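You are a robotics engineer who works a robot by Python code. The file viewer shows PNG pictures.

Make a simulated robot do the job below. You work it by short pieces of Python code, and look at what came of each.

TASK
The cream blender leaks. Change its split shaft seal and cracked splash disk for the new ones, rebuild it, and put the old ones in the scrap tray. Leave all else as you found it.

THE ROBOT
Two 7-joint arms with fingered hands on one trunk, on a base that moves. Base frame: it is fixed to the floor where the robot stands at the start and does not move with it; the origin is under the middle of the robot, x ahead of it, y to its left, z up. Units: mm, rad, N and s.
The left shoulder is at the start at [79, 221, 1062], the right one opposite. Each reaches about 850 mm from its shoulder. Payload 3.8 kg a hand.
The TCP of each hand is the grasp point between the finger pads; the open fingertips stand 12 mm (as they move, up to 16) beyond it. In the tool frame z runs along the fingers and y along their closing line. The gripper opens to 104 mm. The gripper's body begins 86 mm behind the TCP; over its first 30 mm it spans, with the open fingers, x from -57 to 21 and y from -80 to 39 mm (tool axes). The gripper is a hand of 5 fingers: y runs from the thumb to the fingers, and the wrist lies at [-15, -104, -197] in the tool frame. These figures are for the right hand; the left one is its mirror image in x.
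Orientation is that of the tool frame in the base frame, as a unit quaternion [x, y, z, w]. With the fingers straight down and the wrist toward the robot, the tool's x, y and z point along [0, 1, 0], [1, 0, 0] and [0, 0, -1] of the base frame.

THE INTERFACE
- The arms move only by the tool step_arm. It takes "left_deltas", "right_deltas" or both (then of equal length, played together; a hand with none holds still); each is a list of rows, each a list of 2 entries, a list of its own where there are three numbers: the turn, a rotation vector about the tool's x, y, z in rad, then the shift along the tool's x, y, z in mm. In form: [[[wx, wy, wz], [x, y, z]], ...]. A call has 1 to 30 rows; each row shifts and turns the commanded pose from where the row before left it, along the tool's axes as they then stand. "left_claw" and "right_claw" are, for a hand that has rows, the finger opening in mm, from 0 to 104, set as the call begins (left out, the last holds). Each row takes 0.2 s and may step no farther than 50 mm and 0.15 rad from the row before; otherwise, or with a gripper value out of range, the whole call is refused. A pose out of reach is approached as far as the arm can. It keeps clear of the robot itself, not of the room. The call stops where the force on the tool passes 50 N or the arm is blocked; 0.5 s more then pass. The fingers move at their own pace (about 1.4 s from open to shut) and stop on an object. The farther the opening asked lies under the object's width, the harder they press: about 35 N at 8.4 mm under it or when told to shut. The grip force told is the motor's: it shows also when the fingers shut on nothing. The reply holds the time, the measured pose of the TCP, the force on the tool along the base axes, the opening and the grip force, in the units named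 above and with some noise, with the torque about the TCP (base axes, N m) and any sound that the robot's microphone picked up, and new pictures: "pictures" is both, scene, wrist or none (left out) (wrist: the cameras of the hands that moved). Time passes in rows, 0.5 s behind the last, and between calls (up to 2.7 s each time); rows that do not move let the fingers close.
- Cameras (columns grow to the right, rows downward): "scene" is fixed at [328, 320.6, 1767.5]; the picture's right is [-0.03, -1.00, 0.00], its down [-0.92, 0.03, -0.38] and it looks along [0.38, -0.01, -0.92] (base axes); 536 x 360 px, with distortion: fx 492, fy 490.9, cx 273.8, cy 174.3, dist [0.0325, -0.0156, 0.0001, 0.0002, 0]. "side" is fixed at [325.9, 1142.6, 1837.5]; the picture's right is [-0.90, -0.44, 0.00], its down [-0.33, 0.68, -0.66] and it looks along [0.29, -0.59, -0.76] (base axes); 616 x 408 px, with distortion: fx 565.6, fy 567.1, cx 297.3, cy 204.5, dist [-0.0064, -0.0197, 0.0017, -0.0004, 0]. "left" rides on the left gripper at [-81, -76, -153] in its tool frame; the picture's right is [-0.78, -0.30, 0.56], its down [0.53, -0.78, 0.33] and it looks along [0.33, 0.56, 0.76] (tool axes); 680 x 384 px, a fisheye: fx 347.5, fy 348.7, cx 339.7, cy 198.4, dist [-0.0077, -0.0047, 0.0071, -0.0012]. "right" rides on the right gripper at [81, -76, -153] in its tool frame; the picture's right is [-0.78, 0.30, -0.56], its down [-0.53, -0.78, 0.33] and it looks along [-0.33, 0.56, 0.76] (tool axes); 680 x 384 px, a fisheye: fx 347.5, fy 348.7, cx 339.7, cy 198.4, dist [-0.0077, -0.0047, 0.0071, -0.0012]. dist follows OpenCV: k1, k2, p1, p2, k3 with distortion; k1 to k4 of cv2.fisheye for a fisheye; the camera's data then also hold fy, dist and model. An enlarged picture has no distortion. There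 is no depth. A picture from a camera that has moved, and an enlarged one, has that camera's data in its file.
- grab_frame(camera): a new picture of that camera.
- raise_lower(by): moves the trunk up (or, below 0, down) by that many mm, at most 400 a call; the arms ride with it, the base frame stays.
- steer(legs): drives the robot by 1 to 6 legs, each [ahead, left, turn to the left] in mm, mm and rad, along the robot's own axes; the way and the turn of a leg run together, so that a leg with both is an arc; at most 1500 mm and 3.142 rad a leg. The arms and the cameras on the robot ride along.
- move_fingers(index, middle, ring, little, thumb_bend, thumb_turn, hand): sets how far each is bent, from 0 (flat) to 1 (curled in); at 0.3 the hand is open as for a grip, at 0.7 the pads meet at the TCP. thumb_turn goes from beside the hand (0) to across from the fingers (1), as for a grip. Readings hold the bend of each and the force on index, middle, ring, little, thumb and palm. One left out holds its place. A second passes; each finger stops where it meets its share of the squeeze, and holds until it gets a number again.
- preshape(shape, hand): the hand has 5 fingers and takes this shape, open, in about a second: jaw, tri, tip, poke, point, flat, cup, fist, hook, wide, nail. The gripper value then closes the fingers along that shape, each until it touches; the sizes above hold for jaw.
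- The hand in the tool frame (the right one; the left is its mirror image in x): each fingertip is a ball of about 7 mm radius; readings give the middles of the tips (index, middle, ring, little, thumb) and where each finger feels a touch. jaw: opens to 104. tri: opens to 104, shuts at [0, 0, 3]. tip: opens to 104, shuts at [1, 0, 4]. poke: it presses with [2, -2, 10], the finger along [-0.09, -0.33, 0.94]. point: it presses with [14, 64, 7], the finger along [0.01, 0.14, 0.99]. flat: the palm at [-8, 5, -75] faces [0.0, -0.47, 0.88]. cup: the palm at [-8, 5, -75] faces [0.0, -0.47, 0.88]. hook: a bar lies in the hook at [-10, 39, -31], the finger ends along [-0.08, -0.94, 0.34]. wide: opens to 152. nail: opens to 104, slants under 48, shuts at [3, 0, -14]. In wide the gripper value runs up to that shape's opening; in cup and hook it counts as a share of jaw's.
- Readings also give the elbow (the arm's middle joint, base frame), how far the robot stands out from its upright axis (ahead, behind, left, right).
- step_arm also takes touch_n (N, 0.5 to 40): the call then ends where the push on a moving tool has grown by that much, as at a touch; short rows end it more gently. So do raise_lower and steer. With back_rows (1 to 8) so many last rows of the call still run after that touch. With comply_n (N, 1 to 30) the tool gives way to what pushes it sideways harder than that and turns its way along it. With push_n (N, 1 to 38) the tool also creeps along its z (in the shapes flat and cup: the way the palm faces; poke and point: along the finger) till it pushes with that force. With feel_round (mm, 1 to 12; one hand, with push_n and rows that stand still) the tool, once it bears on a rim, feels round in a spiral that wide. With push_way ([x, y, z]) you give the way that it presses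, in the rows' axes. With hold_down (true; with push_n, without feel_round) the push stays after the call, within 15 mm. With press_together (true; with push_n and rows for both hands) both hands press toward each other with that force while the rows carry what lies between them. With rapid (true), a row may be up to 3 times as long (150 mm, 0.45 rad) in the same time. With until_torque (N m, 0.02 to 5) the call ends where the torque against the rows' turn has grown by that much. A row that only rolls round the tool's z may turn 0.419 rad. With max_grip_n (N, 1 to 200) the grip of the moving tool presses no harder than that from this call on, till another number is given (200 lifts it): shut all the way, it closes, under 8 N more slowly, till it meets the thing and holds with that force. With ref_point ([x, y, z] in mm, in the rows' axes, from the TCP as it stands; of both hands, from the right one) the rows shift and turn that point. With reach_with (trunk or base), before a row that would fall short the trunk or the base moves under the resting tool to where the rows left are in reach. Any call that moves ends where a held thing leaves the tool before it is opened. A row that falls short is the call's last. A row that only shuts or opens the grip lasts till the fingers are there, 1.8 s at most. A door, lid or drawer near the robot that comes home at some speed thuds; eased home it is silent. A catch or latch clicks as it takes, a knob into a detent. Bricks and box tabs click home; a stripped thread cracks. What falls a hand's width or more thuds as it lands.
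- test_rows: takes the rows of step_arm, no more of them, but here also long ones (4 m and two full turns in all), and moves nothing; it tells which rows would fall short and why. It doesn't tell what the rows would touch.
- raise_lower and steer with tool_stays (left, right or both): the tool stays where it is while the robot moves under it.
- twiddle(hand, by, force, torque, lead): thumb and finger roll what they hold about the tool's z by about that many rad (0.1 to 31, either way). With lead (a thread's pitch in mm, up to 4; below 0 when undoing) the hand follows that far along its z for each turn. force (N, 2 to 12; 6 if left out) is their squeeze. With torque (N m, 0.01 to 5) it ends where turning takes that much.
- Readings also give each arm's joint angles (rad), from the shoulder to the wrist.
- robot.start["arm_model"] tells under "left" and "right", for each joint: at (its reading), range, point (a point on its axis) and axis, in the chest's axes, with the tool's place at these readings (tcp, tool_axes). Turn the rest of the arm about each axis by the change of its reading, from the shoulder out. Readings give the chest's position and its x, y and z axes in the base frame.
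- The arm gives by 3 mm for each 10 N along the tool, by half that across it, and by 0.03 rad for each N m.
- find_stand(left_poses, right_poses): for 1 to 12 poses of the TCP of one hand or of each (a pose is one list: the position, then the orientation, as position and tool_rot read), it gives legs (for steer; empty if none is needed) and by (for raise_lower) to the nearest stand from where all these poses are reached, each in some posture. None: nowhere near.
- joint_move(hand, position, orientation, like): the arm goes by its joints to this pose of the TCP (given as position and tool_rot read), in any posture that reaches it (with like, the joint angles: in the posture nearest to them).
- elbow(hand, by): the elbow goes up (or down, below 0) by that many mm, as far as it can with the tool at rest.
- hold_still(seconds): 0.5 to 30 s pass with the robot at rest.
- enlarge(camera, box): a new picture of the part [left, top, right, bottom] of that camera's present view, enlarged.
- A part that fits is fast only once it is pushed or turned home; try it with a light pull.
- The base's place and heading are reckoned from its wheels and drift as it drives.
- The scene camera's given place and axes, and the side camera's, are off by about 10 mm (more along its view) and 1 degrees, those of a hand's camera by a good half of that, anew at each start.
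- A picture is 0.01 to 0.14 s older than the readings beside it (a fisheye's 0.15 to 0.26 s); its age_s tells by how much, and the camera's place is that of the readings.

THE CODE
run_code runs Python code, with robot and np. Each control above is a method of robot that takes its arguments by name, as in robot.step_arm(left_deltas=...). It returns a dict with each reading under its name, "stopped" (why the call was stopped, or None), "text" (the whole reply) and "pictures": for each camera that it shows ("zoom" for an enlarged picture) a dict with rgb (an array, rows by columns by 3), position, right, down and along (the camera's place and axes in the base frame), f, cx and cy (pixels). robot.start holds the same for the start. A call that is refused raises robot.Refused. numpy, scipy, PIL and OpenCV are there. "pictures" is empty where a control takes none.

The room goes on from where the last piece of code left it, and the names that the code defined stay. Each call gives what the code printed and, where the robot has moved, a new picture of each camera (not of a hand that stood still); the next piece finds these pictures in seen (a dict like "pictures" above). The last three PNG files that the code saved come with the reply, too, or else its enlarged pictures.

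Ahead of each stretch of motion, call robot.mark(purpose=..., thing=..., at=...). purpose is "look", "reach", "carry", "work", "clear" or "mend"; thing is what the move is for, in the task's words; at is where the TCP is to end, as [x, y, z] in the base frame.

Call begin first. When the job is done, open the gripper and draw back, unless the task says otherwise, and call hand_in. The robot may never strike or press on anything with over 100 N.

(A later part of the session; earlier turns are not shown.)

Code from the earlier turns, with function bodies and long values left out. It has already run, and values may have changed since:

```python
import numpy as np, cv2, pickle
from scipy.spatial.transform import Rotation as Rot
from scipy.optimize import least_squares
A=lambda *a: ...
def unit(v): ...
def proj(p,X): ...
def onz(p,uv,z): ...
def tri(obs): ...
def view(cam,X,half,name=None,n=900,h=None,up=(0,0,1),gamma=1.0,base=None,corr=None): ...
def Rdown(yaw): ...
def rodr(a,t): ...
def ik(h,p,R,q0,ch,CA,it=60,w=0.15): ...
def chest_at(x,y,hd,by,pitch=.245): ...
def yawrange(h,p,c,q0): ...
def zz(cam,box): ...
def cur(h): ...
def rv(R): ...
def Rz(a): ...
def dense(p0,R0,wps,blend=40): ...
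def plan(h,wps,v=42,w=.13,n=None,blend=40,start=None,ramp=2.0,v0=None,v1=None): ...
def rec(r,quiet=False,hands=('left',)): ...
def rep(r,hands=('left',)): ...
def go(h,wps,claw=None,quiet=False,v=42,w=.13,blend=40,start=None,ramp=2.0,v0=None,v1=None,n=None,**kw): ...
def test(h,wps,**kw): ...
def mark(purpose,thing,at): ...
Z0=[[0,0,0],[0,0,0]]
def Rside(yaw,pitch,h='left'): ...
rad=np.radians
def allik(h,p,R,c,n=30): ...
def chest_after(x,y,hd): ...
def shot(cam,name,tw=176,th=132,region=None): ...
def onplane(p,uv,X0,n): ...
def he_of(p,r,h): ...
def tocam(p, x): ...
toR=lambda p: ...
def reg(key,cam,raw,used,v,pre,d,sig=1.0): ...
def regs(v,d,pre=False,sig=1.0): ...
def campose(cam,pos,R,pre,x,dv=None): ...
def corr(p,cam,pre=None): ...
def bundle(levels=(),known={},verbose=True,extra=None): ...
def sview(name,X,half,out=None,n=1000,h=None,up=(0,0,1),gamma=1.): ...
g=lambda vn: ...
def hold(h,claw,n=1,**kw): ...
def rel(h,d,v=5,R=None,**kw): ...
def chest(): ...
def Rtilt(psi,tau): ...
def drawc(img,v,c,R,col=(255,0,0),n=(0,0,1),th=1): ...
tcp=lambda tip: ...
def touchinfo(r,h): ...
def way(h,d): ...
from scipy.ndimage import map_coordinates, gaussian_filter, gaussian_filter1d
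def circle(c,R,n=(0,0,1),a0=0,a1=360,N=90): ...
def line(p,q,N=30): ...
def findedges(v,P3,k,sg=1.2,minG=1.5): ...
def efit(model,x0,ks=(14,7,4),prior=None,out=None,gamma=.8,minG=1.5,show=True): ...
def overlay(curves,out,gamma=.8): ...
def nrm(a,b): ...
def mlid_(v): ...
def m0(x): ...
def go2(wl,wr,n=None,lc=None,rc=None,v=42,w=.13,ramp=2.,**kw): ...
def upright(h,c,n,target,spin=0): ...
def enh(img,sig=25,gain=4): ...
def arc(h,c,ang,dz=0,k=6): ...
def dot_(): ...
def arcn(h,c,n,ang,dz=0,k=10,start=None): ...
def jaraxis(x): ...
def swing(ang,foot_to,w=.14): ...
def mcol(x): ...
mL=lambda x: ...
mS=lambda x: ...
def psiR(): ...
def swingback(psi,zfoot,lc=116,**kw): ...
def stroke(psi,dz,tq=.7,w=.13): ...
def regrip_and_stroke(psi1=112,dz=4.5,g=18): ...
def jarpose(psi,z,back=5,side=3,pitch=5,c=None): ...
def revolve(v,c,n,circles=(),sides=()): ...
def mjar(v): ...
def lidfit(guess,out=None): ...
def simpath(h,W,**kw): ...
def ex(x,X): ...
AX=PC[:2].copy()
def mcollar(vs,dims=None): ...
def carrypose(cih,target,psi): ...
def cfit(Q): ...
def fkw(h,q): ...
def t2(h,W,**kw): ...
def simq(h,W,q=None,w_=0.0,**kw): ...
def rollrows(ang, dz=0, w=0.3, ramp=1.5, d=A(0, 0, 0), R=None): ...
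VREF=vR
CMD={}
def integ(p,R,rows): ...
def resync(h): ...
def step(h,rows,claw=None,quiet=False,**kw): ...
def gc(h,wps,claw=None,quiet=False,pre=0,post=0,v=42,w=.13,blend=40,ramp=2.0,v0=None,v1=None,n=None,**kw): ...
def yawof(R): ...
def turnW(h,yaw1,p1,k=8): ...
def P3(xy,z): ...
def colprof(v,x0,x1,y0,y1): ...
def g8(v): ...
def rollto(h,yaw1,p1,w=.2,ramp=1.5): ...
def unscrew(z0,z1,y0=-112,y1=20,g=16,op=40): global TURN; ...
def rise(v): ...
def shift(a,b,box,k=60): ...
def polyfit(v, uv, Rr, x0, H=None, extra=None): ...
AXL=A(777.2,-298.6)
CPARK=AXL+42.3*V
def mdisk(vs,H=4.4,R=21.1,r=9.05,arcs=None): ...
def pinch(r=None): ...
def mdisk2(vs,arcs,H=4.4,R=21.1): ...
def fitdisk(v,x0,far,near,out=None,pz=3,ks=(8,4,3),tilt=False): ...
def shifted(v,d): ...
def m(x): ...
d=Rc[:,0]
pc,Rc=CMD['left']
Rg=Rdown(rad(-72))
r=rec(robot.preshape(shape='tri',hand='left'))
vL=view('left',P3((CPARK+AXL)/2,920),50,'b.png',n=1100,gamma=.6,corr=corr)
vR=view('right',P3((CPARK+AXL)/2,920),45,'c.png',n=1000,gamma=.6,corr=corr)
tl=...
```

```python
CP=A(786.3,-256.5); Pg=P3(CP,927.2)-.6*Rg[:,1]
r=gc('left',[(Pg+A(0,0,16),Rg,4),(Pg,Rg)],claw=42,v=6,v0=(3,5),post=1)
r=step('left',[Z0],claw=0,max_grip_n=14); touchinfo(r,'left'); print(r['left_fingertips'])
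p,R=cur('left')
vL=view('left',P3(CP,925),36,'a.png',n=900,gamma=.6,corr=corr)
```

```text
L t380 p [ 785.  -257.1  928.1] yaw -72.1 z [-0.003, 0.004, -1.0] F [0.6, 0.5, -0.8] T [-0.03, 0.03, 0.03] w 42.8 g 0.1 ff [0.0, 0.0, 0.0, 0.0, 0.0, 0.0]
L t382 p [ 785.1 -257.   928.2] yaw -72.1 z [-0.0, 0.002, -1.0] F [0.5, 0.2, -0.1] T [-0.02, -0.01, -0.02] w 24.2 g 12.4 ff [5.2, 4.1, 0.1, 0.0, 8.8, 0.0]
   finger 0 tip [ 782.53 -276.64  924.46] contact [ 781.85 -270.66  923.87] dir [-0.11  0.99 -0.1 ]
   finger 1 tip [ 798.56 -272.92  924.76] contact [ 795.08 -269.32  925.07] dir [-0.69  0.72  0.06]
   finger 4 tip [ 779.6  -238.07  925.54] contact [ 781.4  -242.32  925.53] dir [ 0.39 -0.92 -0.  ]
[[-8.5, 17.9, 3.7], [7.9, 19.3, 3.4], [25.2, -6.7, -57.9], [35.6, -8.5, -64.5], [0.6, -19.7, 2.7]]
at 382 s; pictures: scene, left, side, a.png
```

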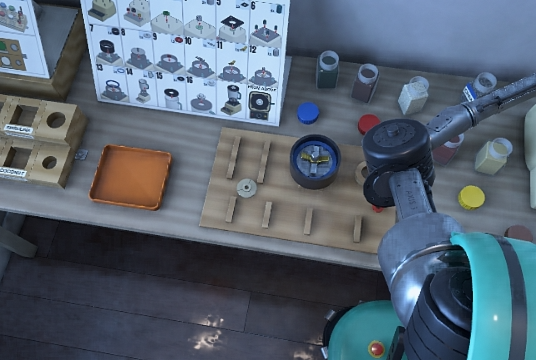

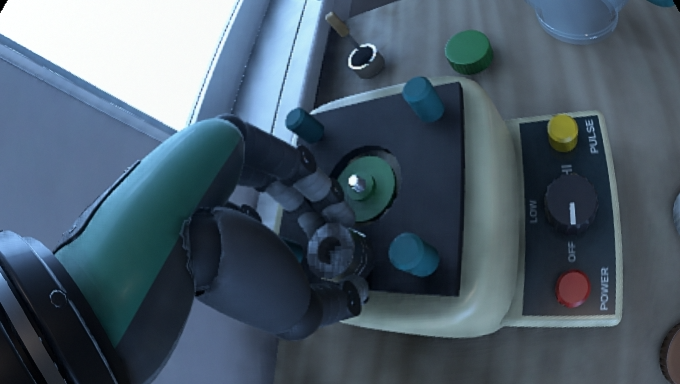

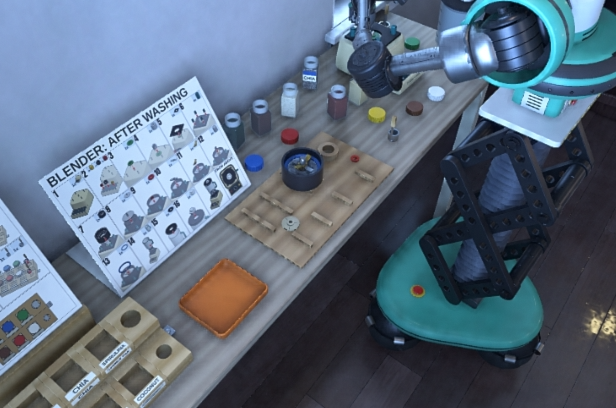

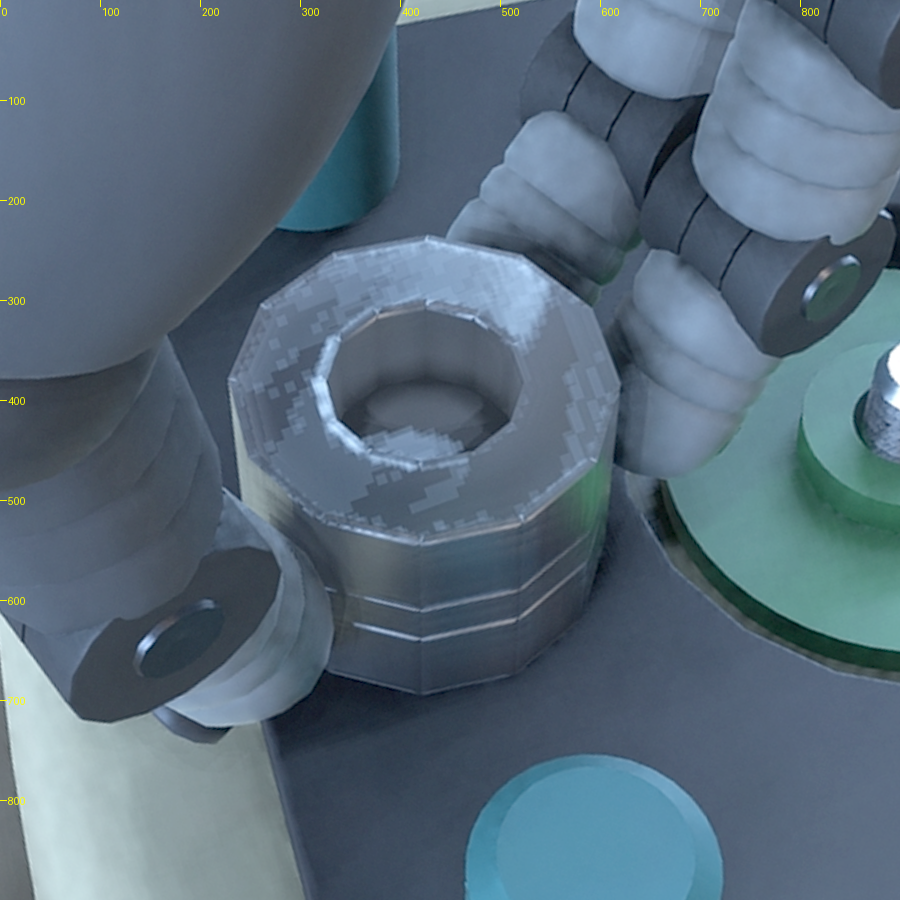

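```python
tl=A([(427,236),(523,255),(591,307),(622,385),(598,462),(524,522),(421,545),(320,519),(250,456),(228,378),(262,303),(333,254)])
c=onz(vL,tl,934).mean(0); CIH=R.T@(c-A(0,0,21.3)-p); print(c,CIH)
pc,Rc=CMD['left']; Rs=Rdown(rad(20)); Ph=P3(AXL,925.5)-Rs@CIH
mark('carry','drive coupler',Ph-A(0,0,8))
W=[(pc+A(0,-2,24),Rdown(rad(-66)),10),(P3((pc[:2]+Ph[:2])/2,pc[2]+26),Rdown(rad(-28)),12),(Ph+A(0,0,10),Rdown(rad(14)),6),(Ph,Rs)]
r=gc('left',W,v=10,w=.13,v0=(5,8),post=1); print(r['left_fingertips'])
vR=view('right',P3(AXL,927),36,'a.png',n=1000,gamma=.6,corr=corr)
vL=view('left',P3(AXL,927),38,'b.png',n=1000,gamma=.6,corr=corr)
v4=view('side',P3(AXL,927),40,'c.png',n=900,gamma=.7,corr=corr)
```

```text
[ 787.11 -254.79  934.  ] [ 2.59 -1.45 15.5 ]
L t386 p [ 778.4 -302.1  940.8] yaw 19.8 z [-0.002, 0.004, -1.0] F [-0.4, 0.2, -0.5] T [0.01, 0.01, 0.01] w 22.3 g 14.4 ff [8.3, 5.3, 0.1, 0.0, 12.8, 0.0]
[[-7.9, 18.1, 3.9], [10.4, 17.7, 2.8], [25.6, -4.1, -66.1], [36.3, -5.9, -70.2], [0.6, -19.7, 2.7]]
at 386 s; pictures: scene, left, side, a.png, b.png, c.png
```

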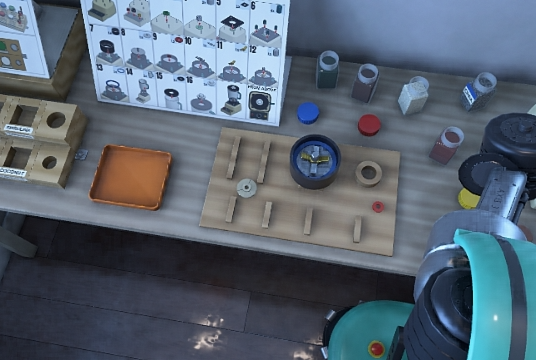

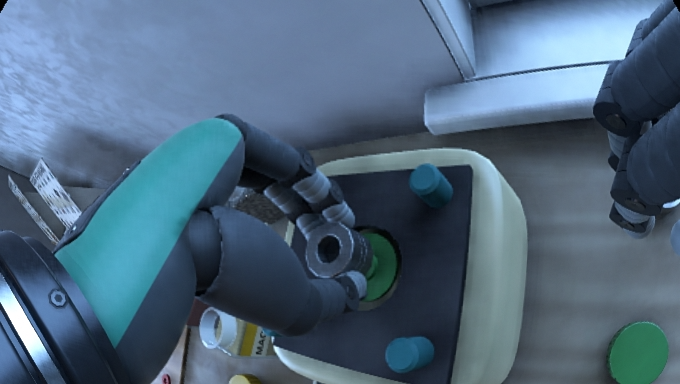

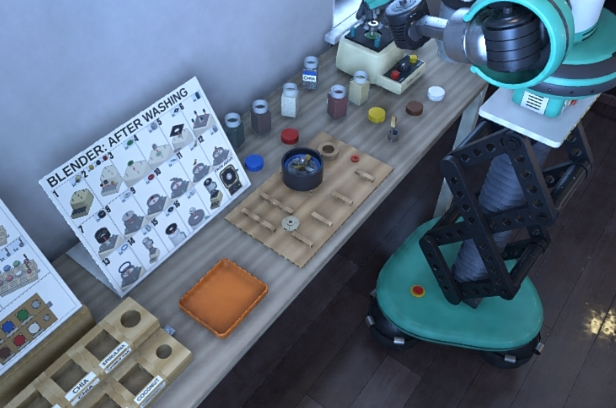

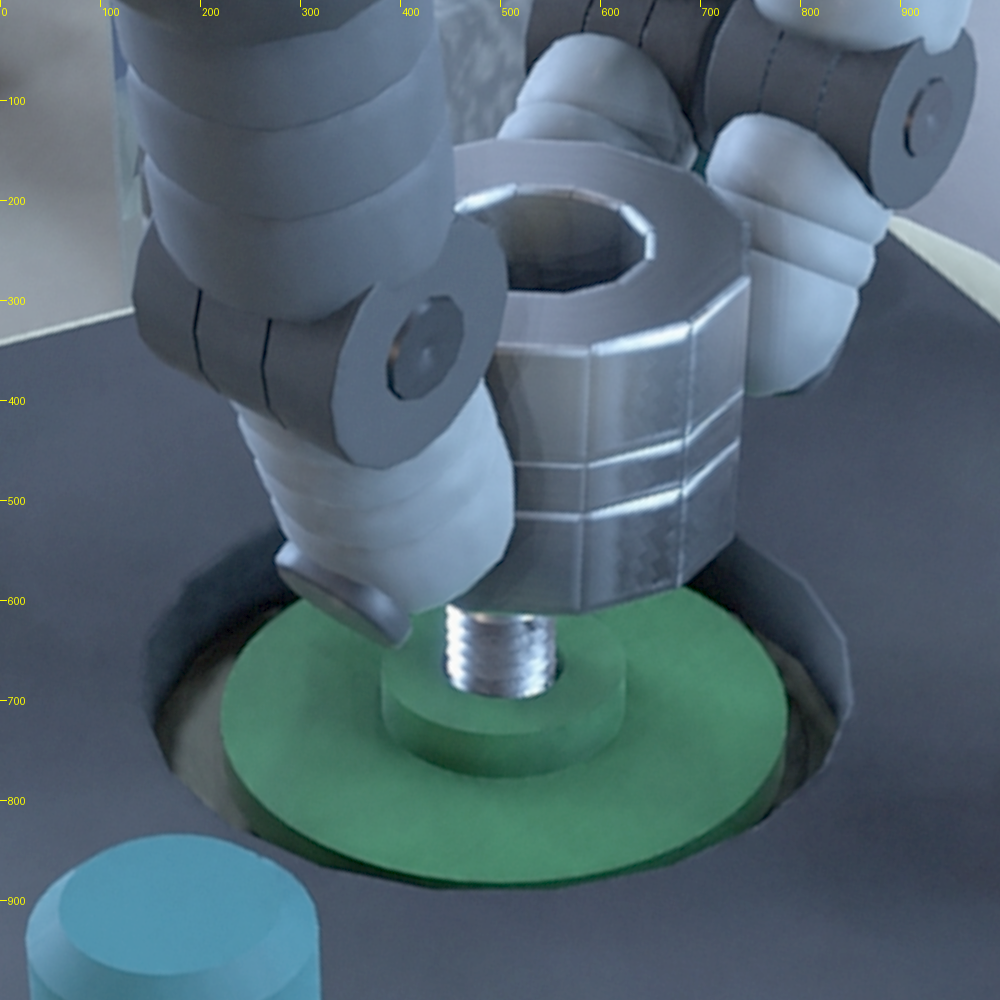

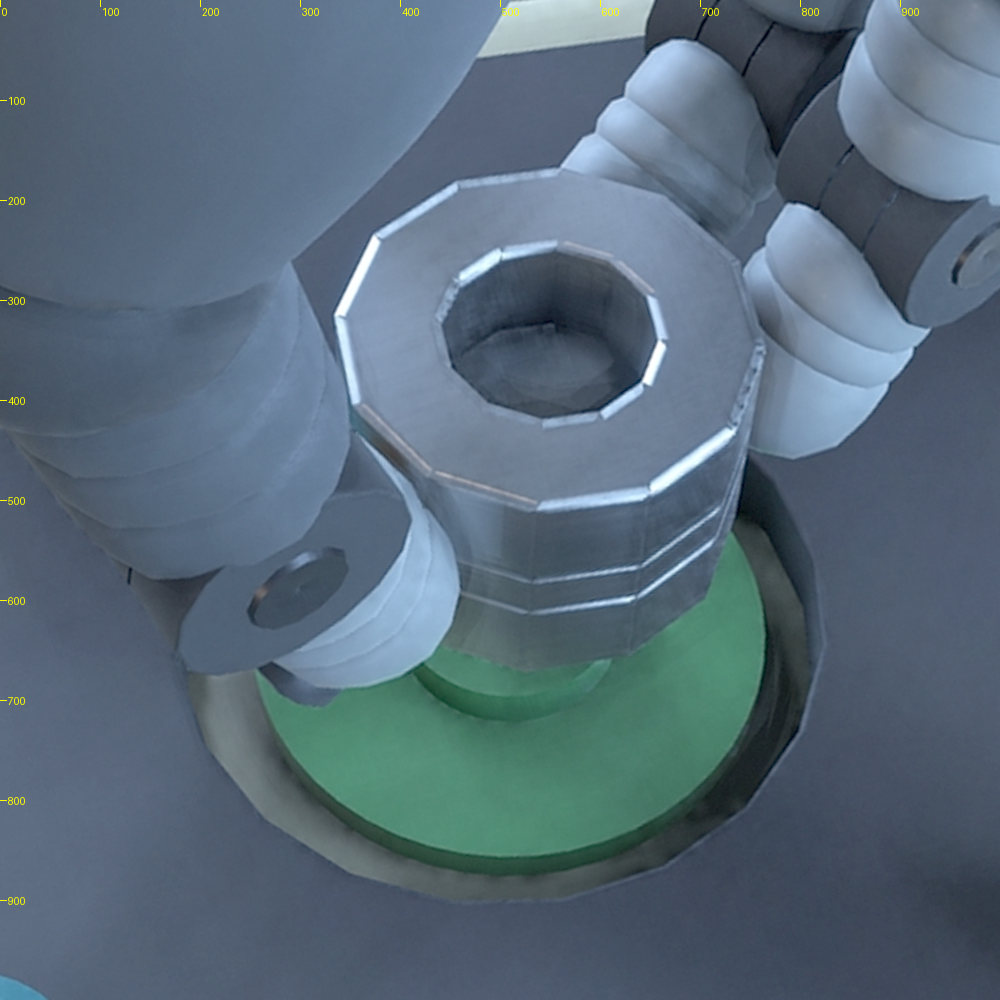

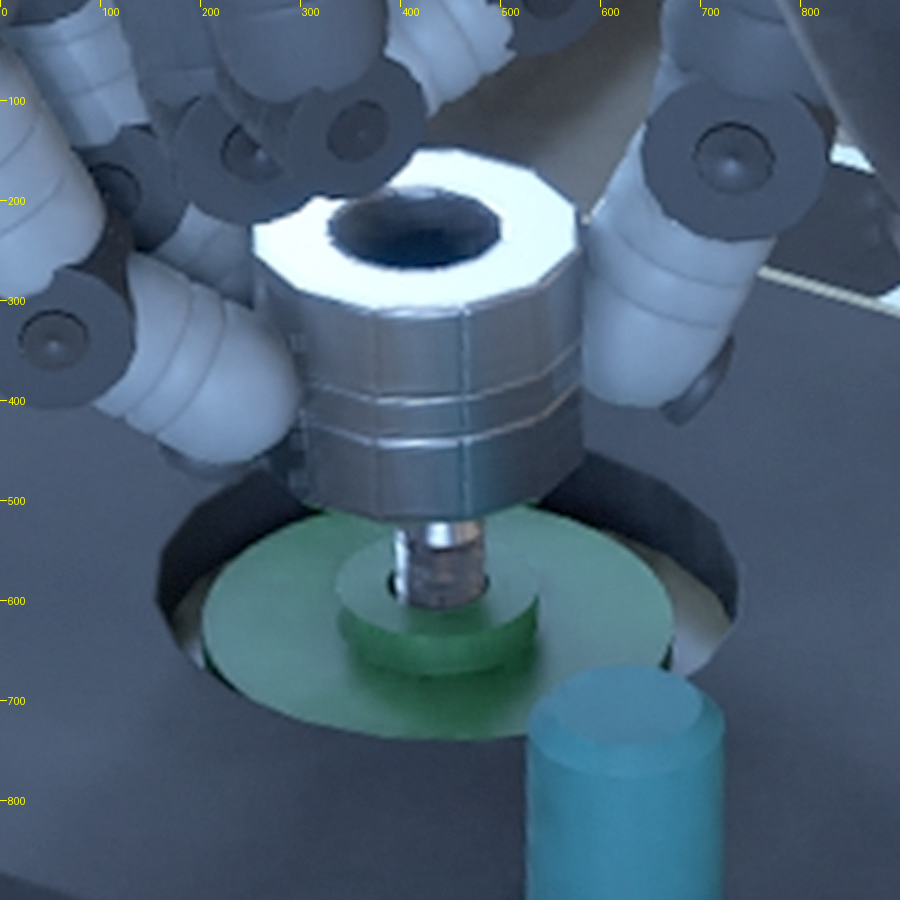

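```python
def fitd(v,x0,arcs):
    return efit(lambda x:[(v,circle(P3(x,907.6),21.1,a0=a,a1=b,N=40)) for a,b in arcs],x0,ks=(8,4),show=False)
dL=cfit(onz(vL,A([(258,680),(300,770),(400,838),(510,857),(620,838),(720,760),(765,640),(735,535)]),907.6)); dR=cfit(onz(vR,A([(221,710),(290,608),(260,795),(370,860),(510,881),(650,855),(760,780),(788,705),(690,590)]),907.6)); dS=cfit(onz(v4,A([(202,620),(315,512),(250,690),(350,728),(450,739),(672,622),(545,510)]),907.6))
print(dL,dR,dS)
sL=onz(vL,(511,0),0)
sR=onz(vR,(501,697),912)[:2]+4*unit(AXL-vR['position'][:2]); sS=onz(v4,(440,608),912)[:2]+4*unit(AXL-v4['position'][:2]); print(sR,sS)
dd=(dR[0]-sR+dS[0]-sS)/2; print('disk off shaft',dd)
vL2=shifted(vL,P3(AXL+dd-dL[0],0)); vR2=shifted(vR,P3(AXL+dd-dR[0],0)); vS2=shifted(v4,P3(AXL+dd-dS[0],0))
obs=[(vL2,0,[(456,181),(563,167),(668,196),(742,264),(766,345),(738,432),(650,497),(536,511),(427,479),(351,406),(334,316),(373,235)]),(vL2,1,[(528,672),(633,653),(705,593)]),
     (vR2,0,[(590,353),(691,329),(749,281),(748,220)]),(vR2,1,[(581,612),(681,586),(735,537)]),(vS2,0,[(376,311),(466,308),(580,258),(576,207),(531,166)]),(vS2,1,[(378,520),(466,516)])]
def res(x):
    n=nrm(x[3],x[4]); a=unit(A(1,0,0)-n*n[0]); b=np.cross(n,a); t=x[5]+np.arange(12)*np.pi/6; r=[]
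    for v,k,uv in obs:
        q=proj(v,x[:3]+(1-k)*x[7]*n+x[6]*(np.outer(np.cos(t),a)+np.outer(np.sin(t),b)))
        for u in uv: e=q-u; r+=list(e[np.argmin((e**2).sum(1))])
    return A(r)
s=min((least_squares(res,[779,-299.3,925.5,.03,-.04,t0,15.1,21.3],loss='soft_l1',f_scale=2) for t0 in np.arange(0,.52,.1)),key=lambda s:s.cost)
x=s.x; print(x,np.degrees(x[3:5]),np.sqrt(np.mean(s.fun**2))); dot_()
```

```text
(array([ 778.13, -298.24]), np.float64(21.127010503291775)) (array([ 778.5 , -297.58]), np.float64(21.04693327705918)) (array([ 779.32, -301.5 ]), np.float64(20.875090578324954))
[ 777.6  -298.29] [ 778.46 -299.78]
disk off shaft [ 0.88 -0.51]
[ 780.22 -299.87  925.67    0.02   -0.02    0.05   15.12   21.06] [ 0.95 -0.98] 2.9041740820052686
at 386 s; pictures: z.png
```

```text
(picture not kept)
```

```python
pc,Rc=CMD['left']; p,R=cur('left'); Bc=pc+(A(779.6,-299.35,925.7)-p)
Q=Rot.from_rotvec(np.cross(nrm(rad(1.3),rad(-1.4)),A(0,0,1))).as_matrix()
p1=Bc+Q@(pc-Bc)+A(-2.3,.75,0); R1=Q@Rc
r=gc('left',[(p1+A(0,0,-1.5),R1,.6),(p1+A(0,0,-14),None)],v=1.4,w=.015,ramp=1,touch_n=2.5); print(r['left_fingertips'])
vR=view('right',P3(AXL,924),36,'a.png',n=900,gamma=.6,corr=corr)
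v4=view('side',P3(AXL,924),40,'c.png',n=900,gamma=.7,corr=corr)
```

```text
L t389 p [ 776.4 -300.3  933.6] yaw 19.7 z [0.017, -0.024, -1.0] F [0.2, 0.0, 1.3] T [0.0, 0.01, -0.03] w 22.6 g 14.2 ff [7.7, 6.6, 0.0, 0.0, 13.1, 0.0]
   stopped: stopped in row 11 (left hand): the force on the tool changed by as much as was asked; the commanded pose now lies on the row's line, as far along as the tool got []
[[-8.9, 16.9, 4.3], [8.1, 17.8, 3.1], [25.6, -4.1, -66.1], [36.3, -5.9, -70.2], [0.6, -19.7, 2.7]]
at 389 s; pictures: scene, left, side, a.png, c.png
```

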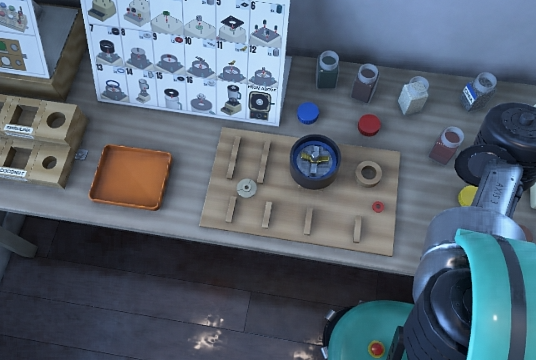

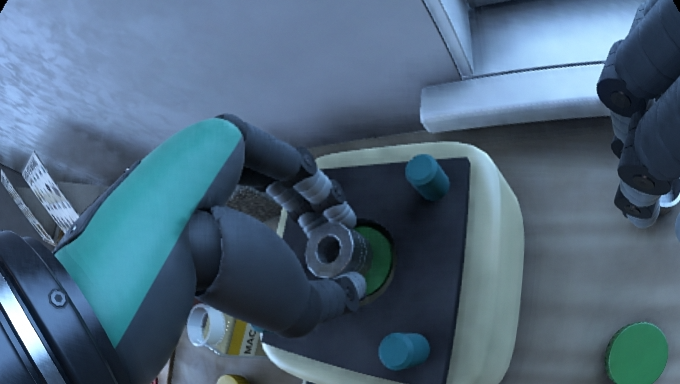

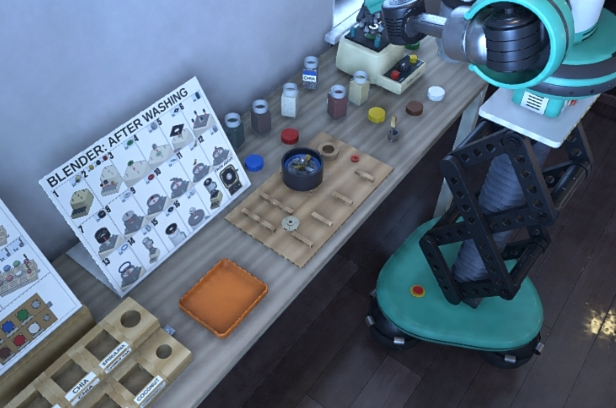

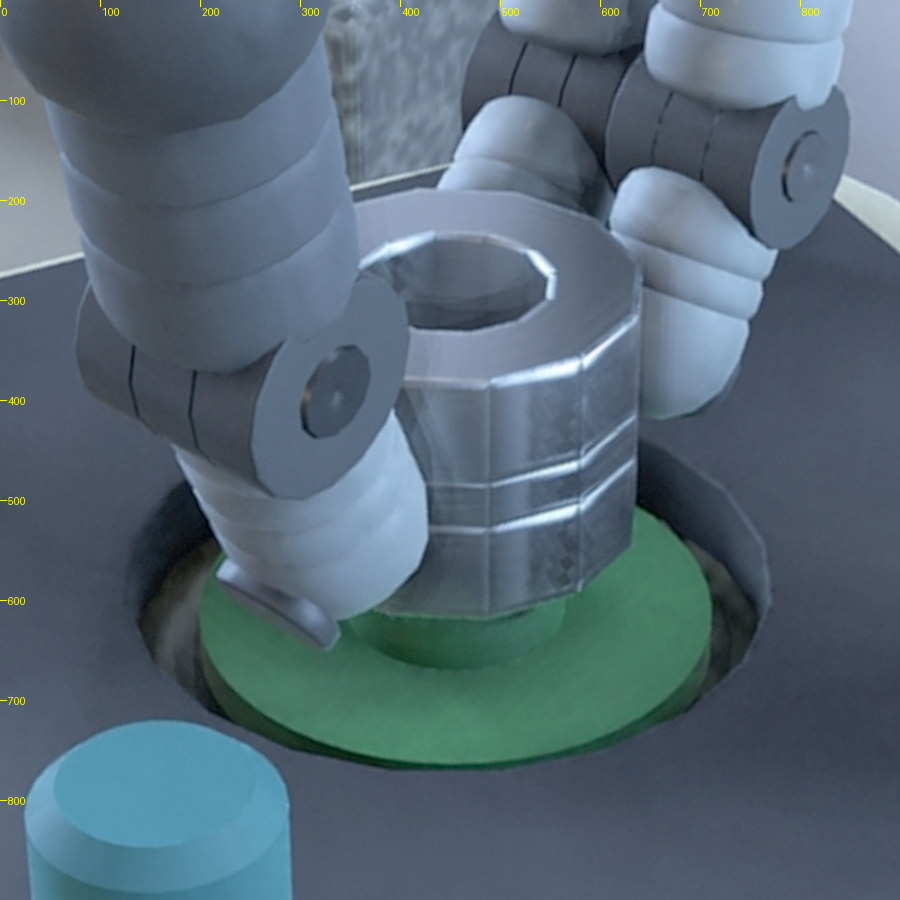

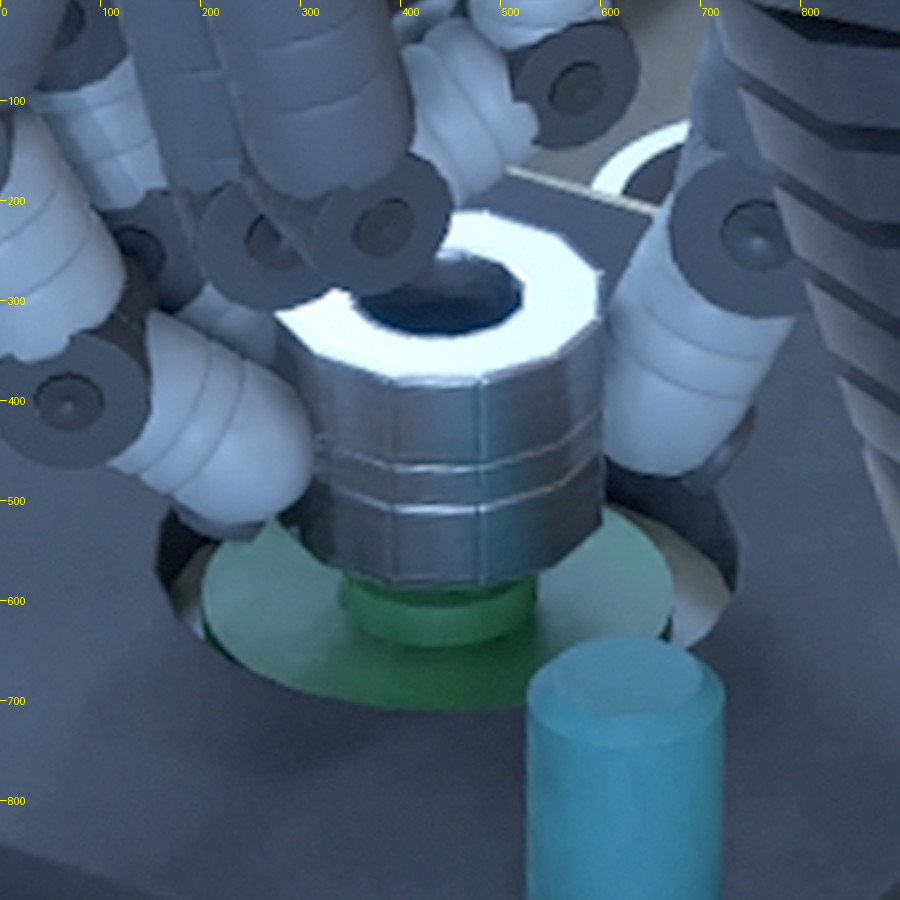

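```python
pc,Rc=CMD['left']; Cc=pc+Rc@A(.8,-.2,0)
W=[(Cc+Rz(a)@(pc-Cc),Rz(a)@Rc,0) for a in np.linspace(0,rad(-132),11)[1:]]
mark('work','drive coupler',W[-1][0])
r=gc('left',W,w=.13,ramp=1.5,post=2,push_n=4,until_torque=.2); print(r['left_fingertips'])
TURN=132
vR=view('right',A(AX[0],AX[1],925),45,'a.png',n=900,gamma=.6,corr=corr)
vL=view('left',P3(AXL,924),38,'b.png',n=900,gamma=.6,corr=corr)
```

```text
L t393 p [ 775.3 -298.9  931.2] yaw -112.4 z [-0.025, -0.003, -1.0] F [-0.7, 1.2, 3.4] T [0.0, 0.04, 0.03] w 22.6 g 13.9 ff [7.0, 6.7, 0.0, 0.0, 14.4, 0.0]
[[-8.9, 16.9, 4.3], [8.1, 17.8, 3.1], [25.6, -4.1, -66.1], [36.3, -5.9, -70.2], [-0.8, -19.8, 2.8]]
at 393 s; pictures: scene, left, side, a.png, b.png
```

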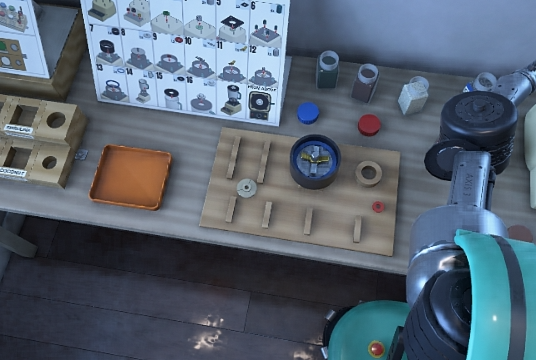

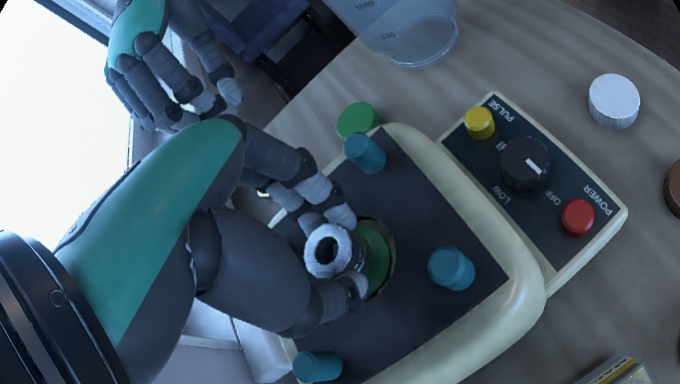

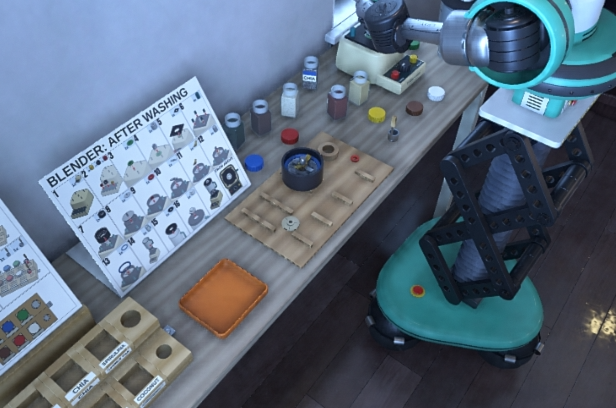

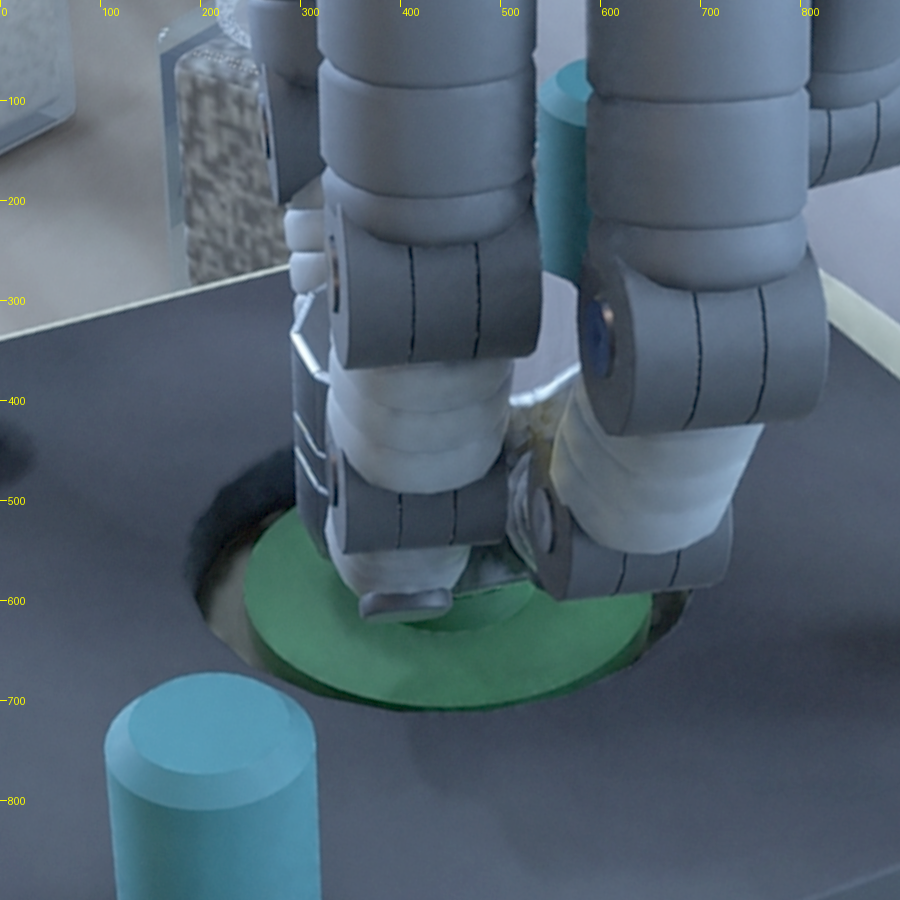

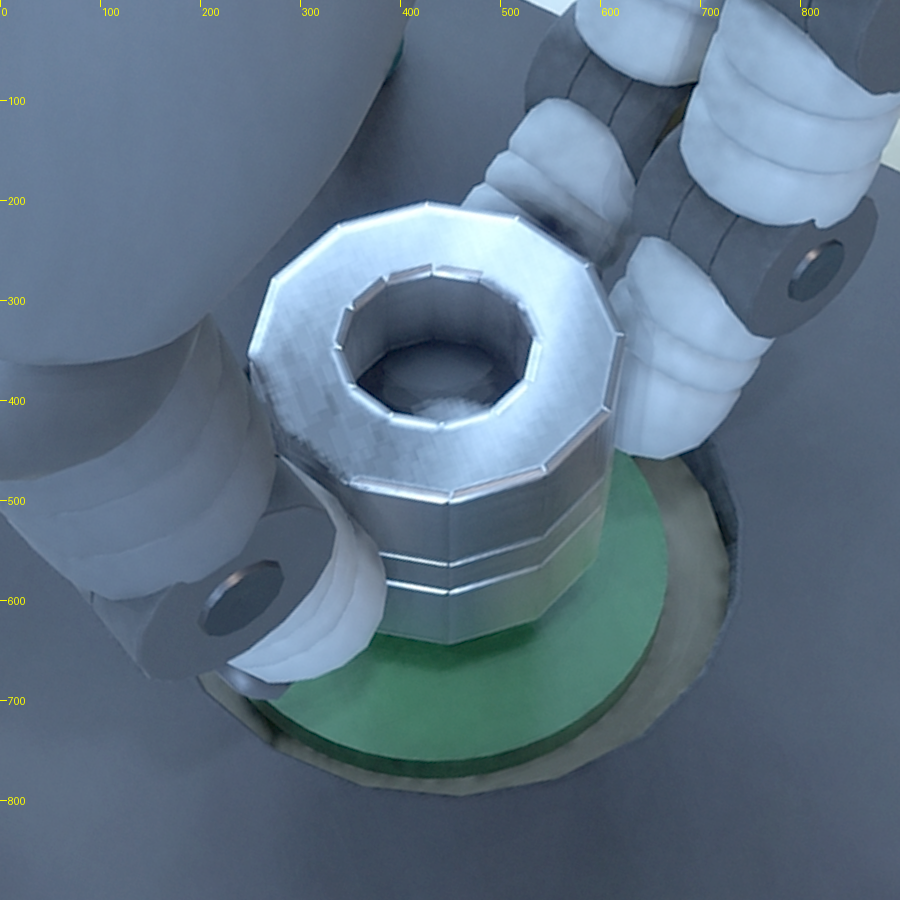

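```python
def cfitpoly(obs,x0,fix=True):
    def res(x):
        n=nrm(x[3],x[4]); a=unit(A(1,0,0)-n*n[0]); b=np.cross(n,a); t=x[5]+np.arange(12)*np.pi/6; r=[]
        for v,k,uv in obs:
            q=proj(v,x[:3]+k*n+15.15*(np.outer(np.cos(t),a)+np.outer(np.sin(t),b)))
            for u in uv: e=q-u; r+=list(e[np.argmin((e**2).sum(1))])
        return np.r_[r,(x[2]-x0[2])/1.]
    s=min((least_squares(res,np.r_[x0,0,0,t0],loss='soft_l1',f_scale=2) for t0 in np.arange(0,.52,.1)),key=lambda s:s.cost)
    print(s.x[:3],'tilt',np.degrees(s.x[3:5]),'rms',np.sqrt(np.mean(s.fun**2)).round(1)); return s.x
dL=cfit(onz(vL,A([(270,705),(350,748),(440,761),(540,738),(630,665),(666,575),(655,500),(620,452)]),907.6)); print(dL)
x=cfitpoly([(vL,21.1,[(426,202),(519,214),(590,262),(625,335),(613,412),(547,474),(451,501),(348,487),(248,360),(271,277),(339,222)]),(vL,0,[(448,643),(540,617),(598,560)])],A(777.2,-298.6,917))
dot_()
```

```text
(array([ 778.59, -298.15]), np.float64(20.918933587914783))
[ 778.24 -298.75  916.71] tilt [0.06 0.03] rms 1.7
at 393 s; pictures: z.png
```

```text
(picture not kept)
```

```python
def rise(v):
    a,b=g8(VREF),g8(v); dx,dy,c=shift(a,b,(100,680,340,860))
    g=gaussian_filter(b.mean(2),1.2); x=int(round(470+dx)); pr=g[440:640,x-12:x+12].mean(1); d2=-gaussian_filter1d(pr,2,order=2)
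    sc=d2[:-35]+d2[35:]; y=440+sc.argmax()-dy
    return round((546-y)/10/np.cos(rad(33)),2),round(c,2)
AXS=A(776.6,-299.2)
def swing_back(z,y0=20,first=False):
    if first: r=gc('left',turnW('left',y0,P3(AXS,z)),claw=40,pre=1,w=.145,ramp=1.5)
    else: r=step('left',[Z0]+rollto('left',y0,P3(AXS,z),w=.24),claw=40)
    v=view('right',A(AX[0],AX[1],925),45,'a.png',n=900,gamma=.6,corr=corr); h_=rise(v); print('rise',h_); return h_[0]
def screw(z1,y1=-112,g=16,tq=.15,w=.2):
    global TURN
    y0=yawof(CMD['left'][1])
    r=step('left',[Z0]+rollto('left',y1,P3(AXS,z1),w=w)+[Z0,Z0],claw=0,max_grip_n=g,until_torque=tq); TURN+=y0-yawof(cur('left')[1])
    print(round(TURN),r.get('left_mean force')); return r
h=swing_back(931,first=True)
r=screw(929.5)
h=swing_back(930.5)
```

```text
L t399 p [ 776.8 -299.8  930.9] yaw 20.4 z [-0.001, 0.008, -1.0] F [0.5, -1.0, -0.3] T [-0.01, 0.0, -0.02] w 41.1 g 0.0 ff [0.0, 0.0, 0.1, 0.0, 0.1, 0.0]
rise (np.float64(4.5), np.float32(0.93))
L t403 p [ 778.4 -299.   928. ] yaw -111.7 z [-0.004, 0.009, -1.0] F [-0.5, 0.2, -0.3] T [0.0, -0.01, 0.02] w 23.3 g 15.7 ff [7.6, 6.7, 0.0, 0.0, 13.9, 0.0]
264 [-0.14, 0.89, 0.29]
L t407 p [ 778.  -300.4  930.9] yaw 20.2 z [-0.001, 0.006, -1.0] F [-0.3, 0.2, -0.5] T [0.0, -0.03, 0.01] w 39.8 g 0.1 ff [0.1, 0.0, 0.0, 0.1, 0.0, 0.1]
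rise (np.float64(4.25), np.float32(0.97))
at 407 s; pictures: scene, left, side, a.png
```

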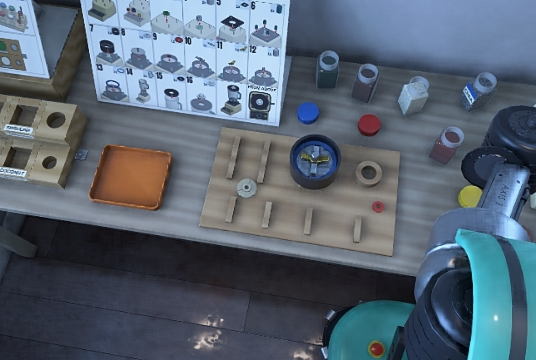

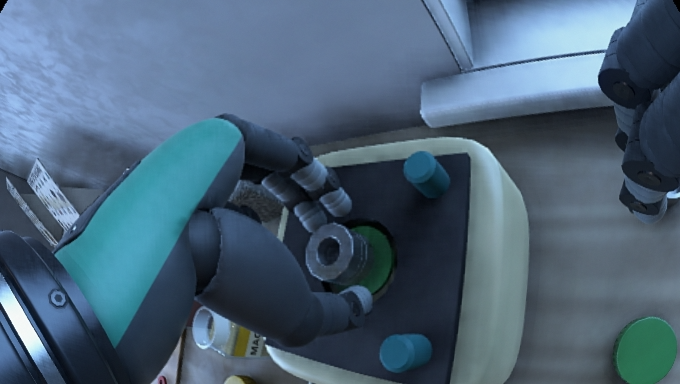

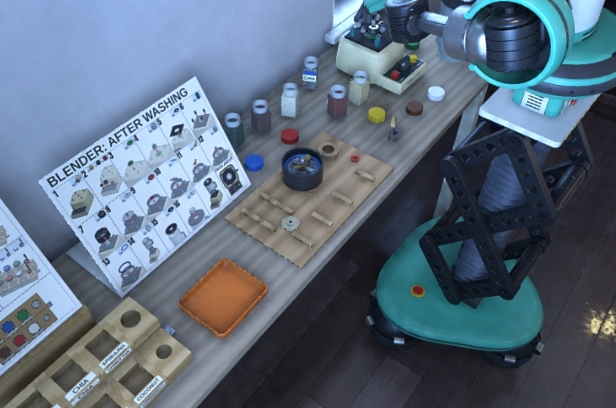

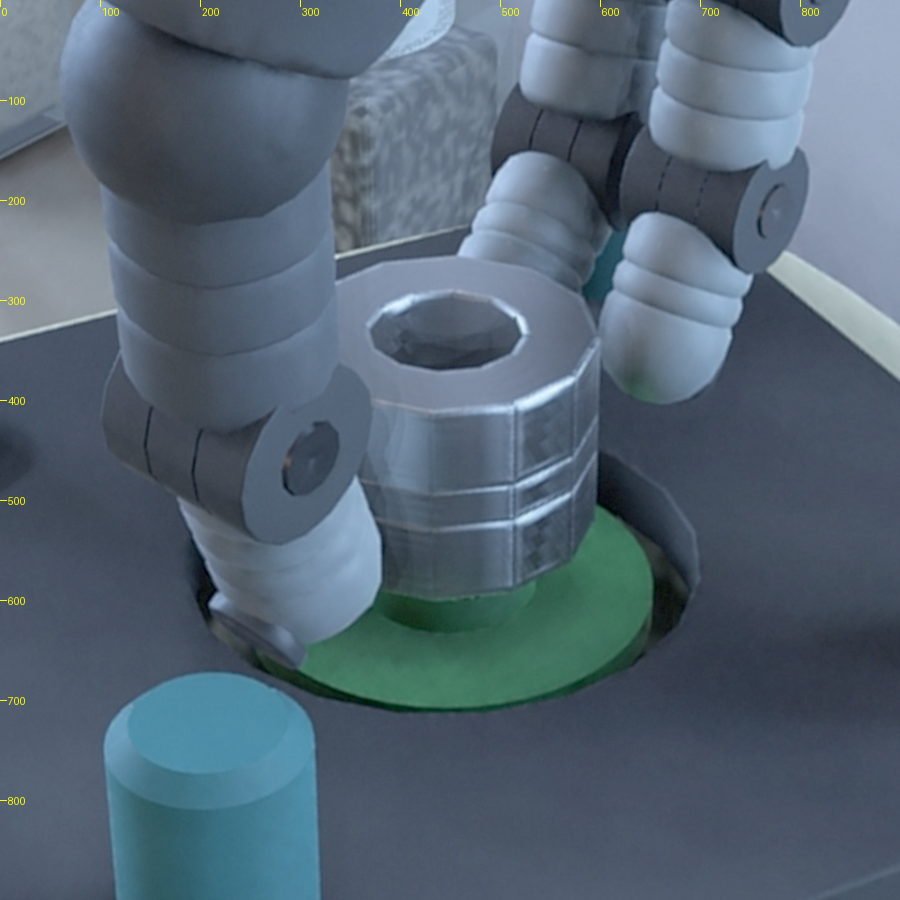

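```python
last=h
for k in range(3):
    r=screw(926.8+last-1.5,y1=-115)
    if r['stopped']: break
    h=swing_back(926.8+last-.5,y0=24)
    if last-h<.1: break
    last=h
```

```text
L t411 p [ 775.7 -300.6  930. ] yaw -115.0 z [0.005, 0.005, -1.0] F [-2.9, -2.9, 0.1] T [-0.05, 0.03, 0.01] w 19.8 g 16.6 ff [10.8, 7.2, 0.0, 0.0, 13.6, 0.0]
399 [-3.34, -0.92, 0.31]
L t415 p [ 778.4 -299.5  929.6] yaw 24.2 z [-0.002, 0.001, -1.0] F [0.5, 0.6, 0.6] T [0.01, -0.01, -0.01] w 40.9 g 0.1 ff [0.0, 0.0, 0.1, 0.0, 0.0, 0.0]
rise (np.float64(3.6), np.float32(0.94))
L t420 p [ 776.2 -300.   930.4] yaw -115.0 z [0.005, 0.003, -1.0] F [-4.2, -1.1, -0.1] T [-0.03, 0.06, 0.04] w 22.0 g 16.0 ff [9.8, 7.2, 0.0, 0.0, 14.4, 0.0]
538 [-3.34, -0.15, 0.14]
L t424 p [ 777.4 -300.3  928.6] yaw 24.2 z [0.001, 0.009, -1.0] F [0.0, 0.1, -0.3] T [0.02, -0.04, 0.01] w 39.8 g 0.1 ff [0.1, 0.0, 0.0, 0.1, 0.0, 0.1]
rise (np.float64(3.36), np.float32(0.94))
L t428 p [ 775.3 -300.2  929.2] yaw -115.1 z [0.001, 0.006, -1.0] F [-1.9, -2.0, 0.0] T [0.01, 0.04, 0.05] w 21.6 g 16.1 ff [8.7, 8.8, 0.0, 0.0, 13.4, 0.0]
677 [-2.95, -1.05, 0.42]
L t432 p [ 778.4 -298.6  929. ] yaw 24.3 z [0.002, 0.003, -1.0] F [-0.8, -0.1, -0.2] T [0.0, 0.03, -0.02] w 41.1 g 0.2 ff [0.0, 0.0, 0.1, 0.0, 0.0, 0.0]
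rise (np.float64(2.56), np.float32(0.94))
at 432 s; pictures: scene, left, side, a.png
```

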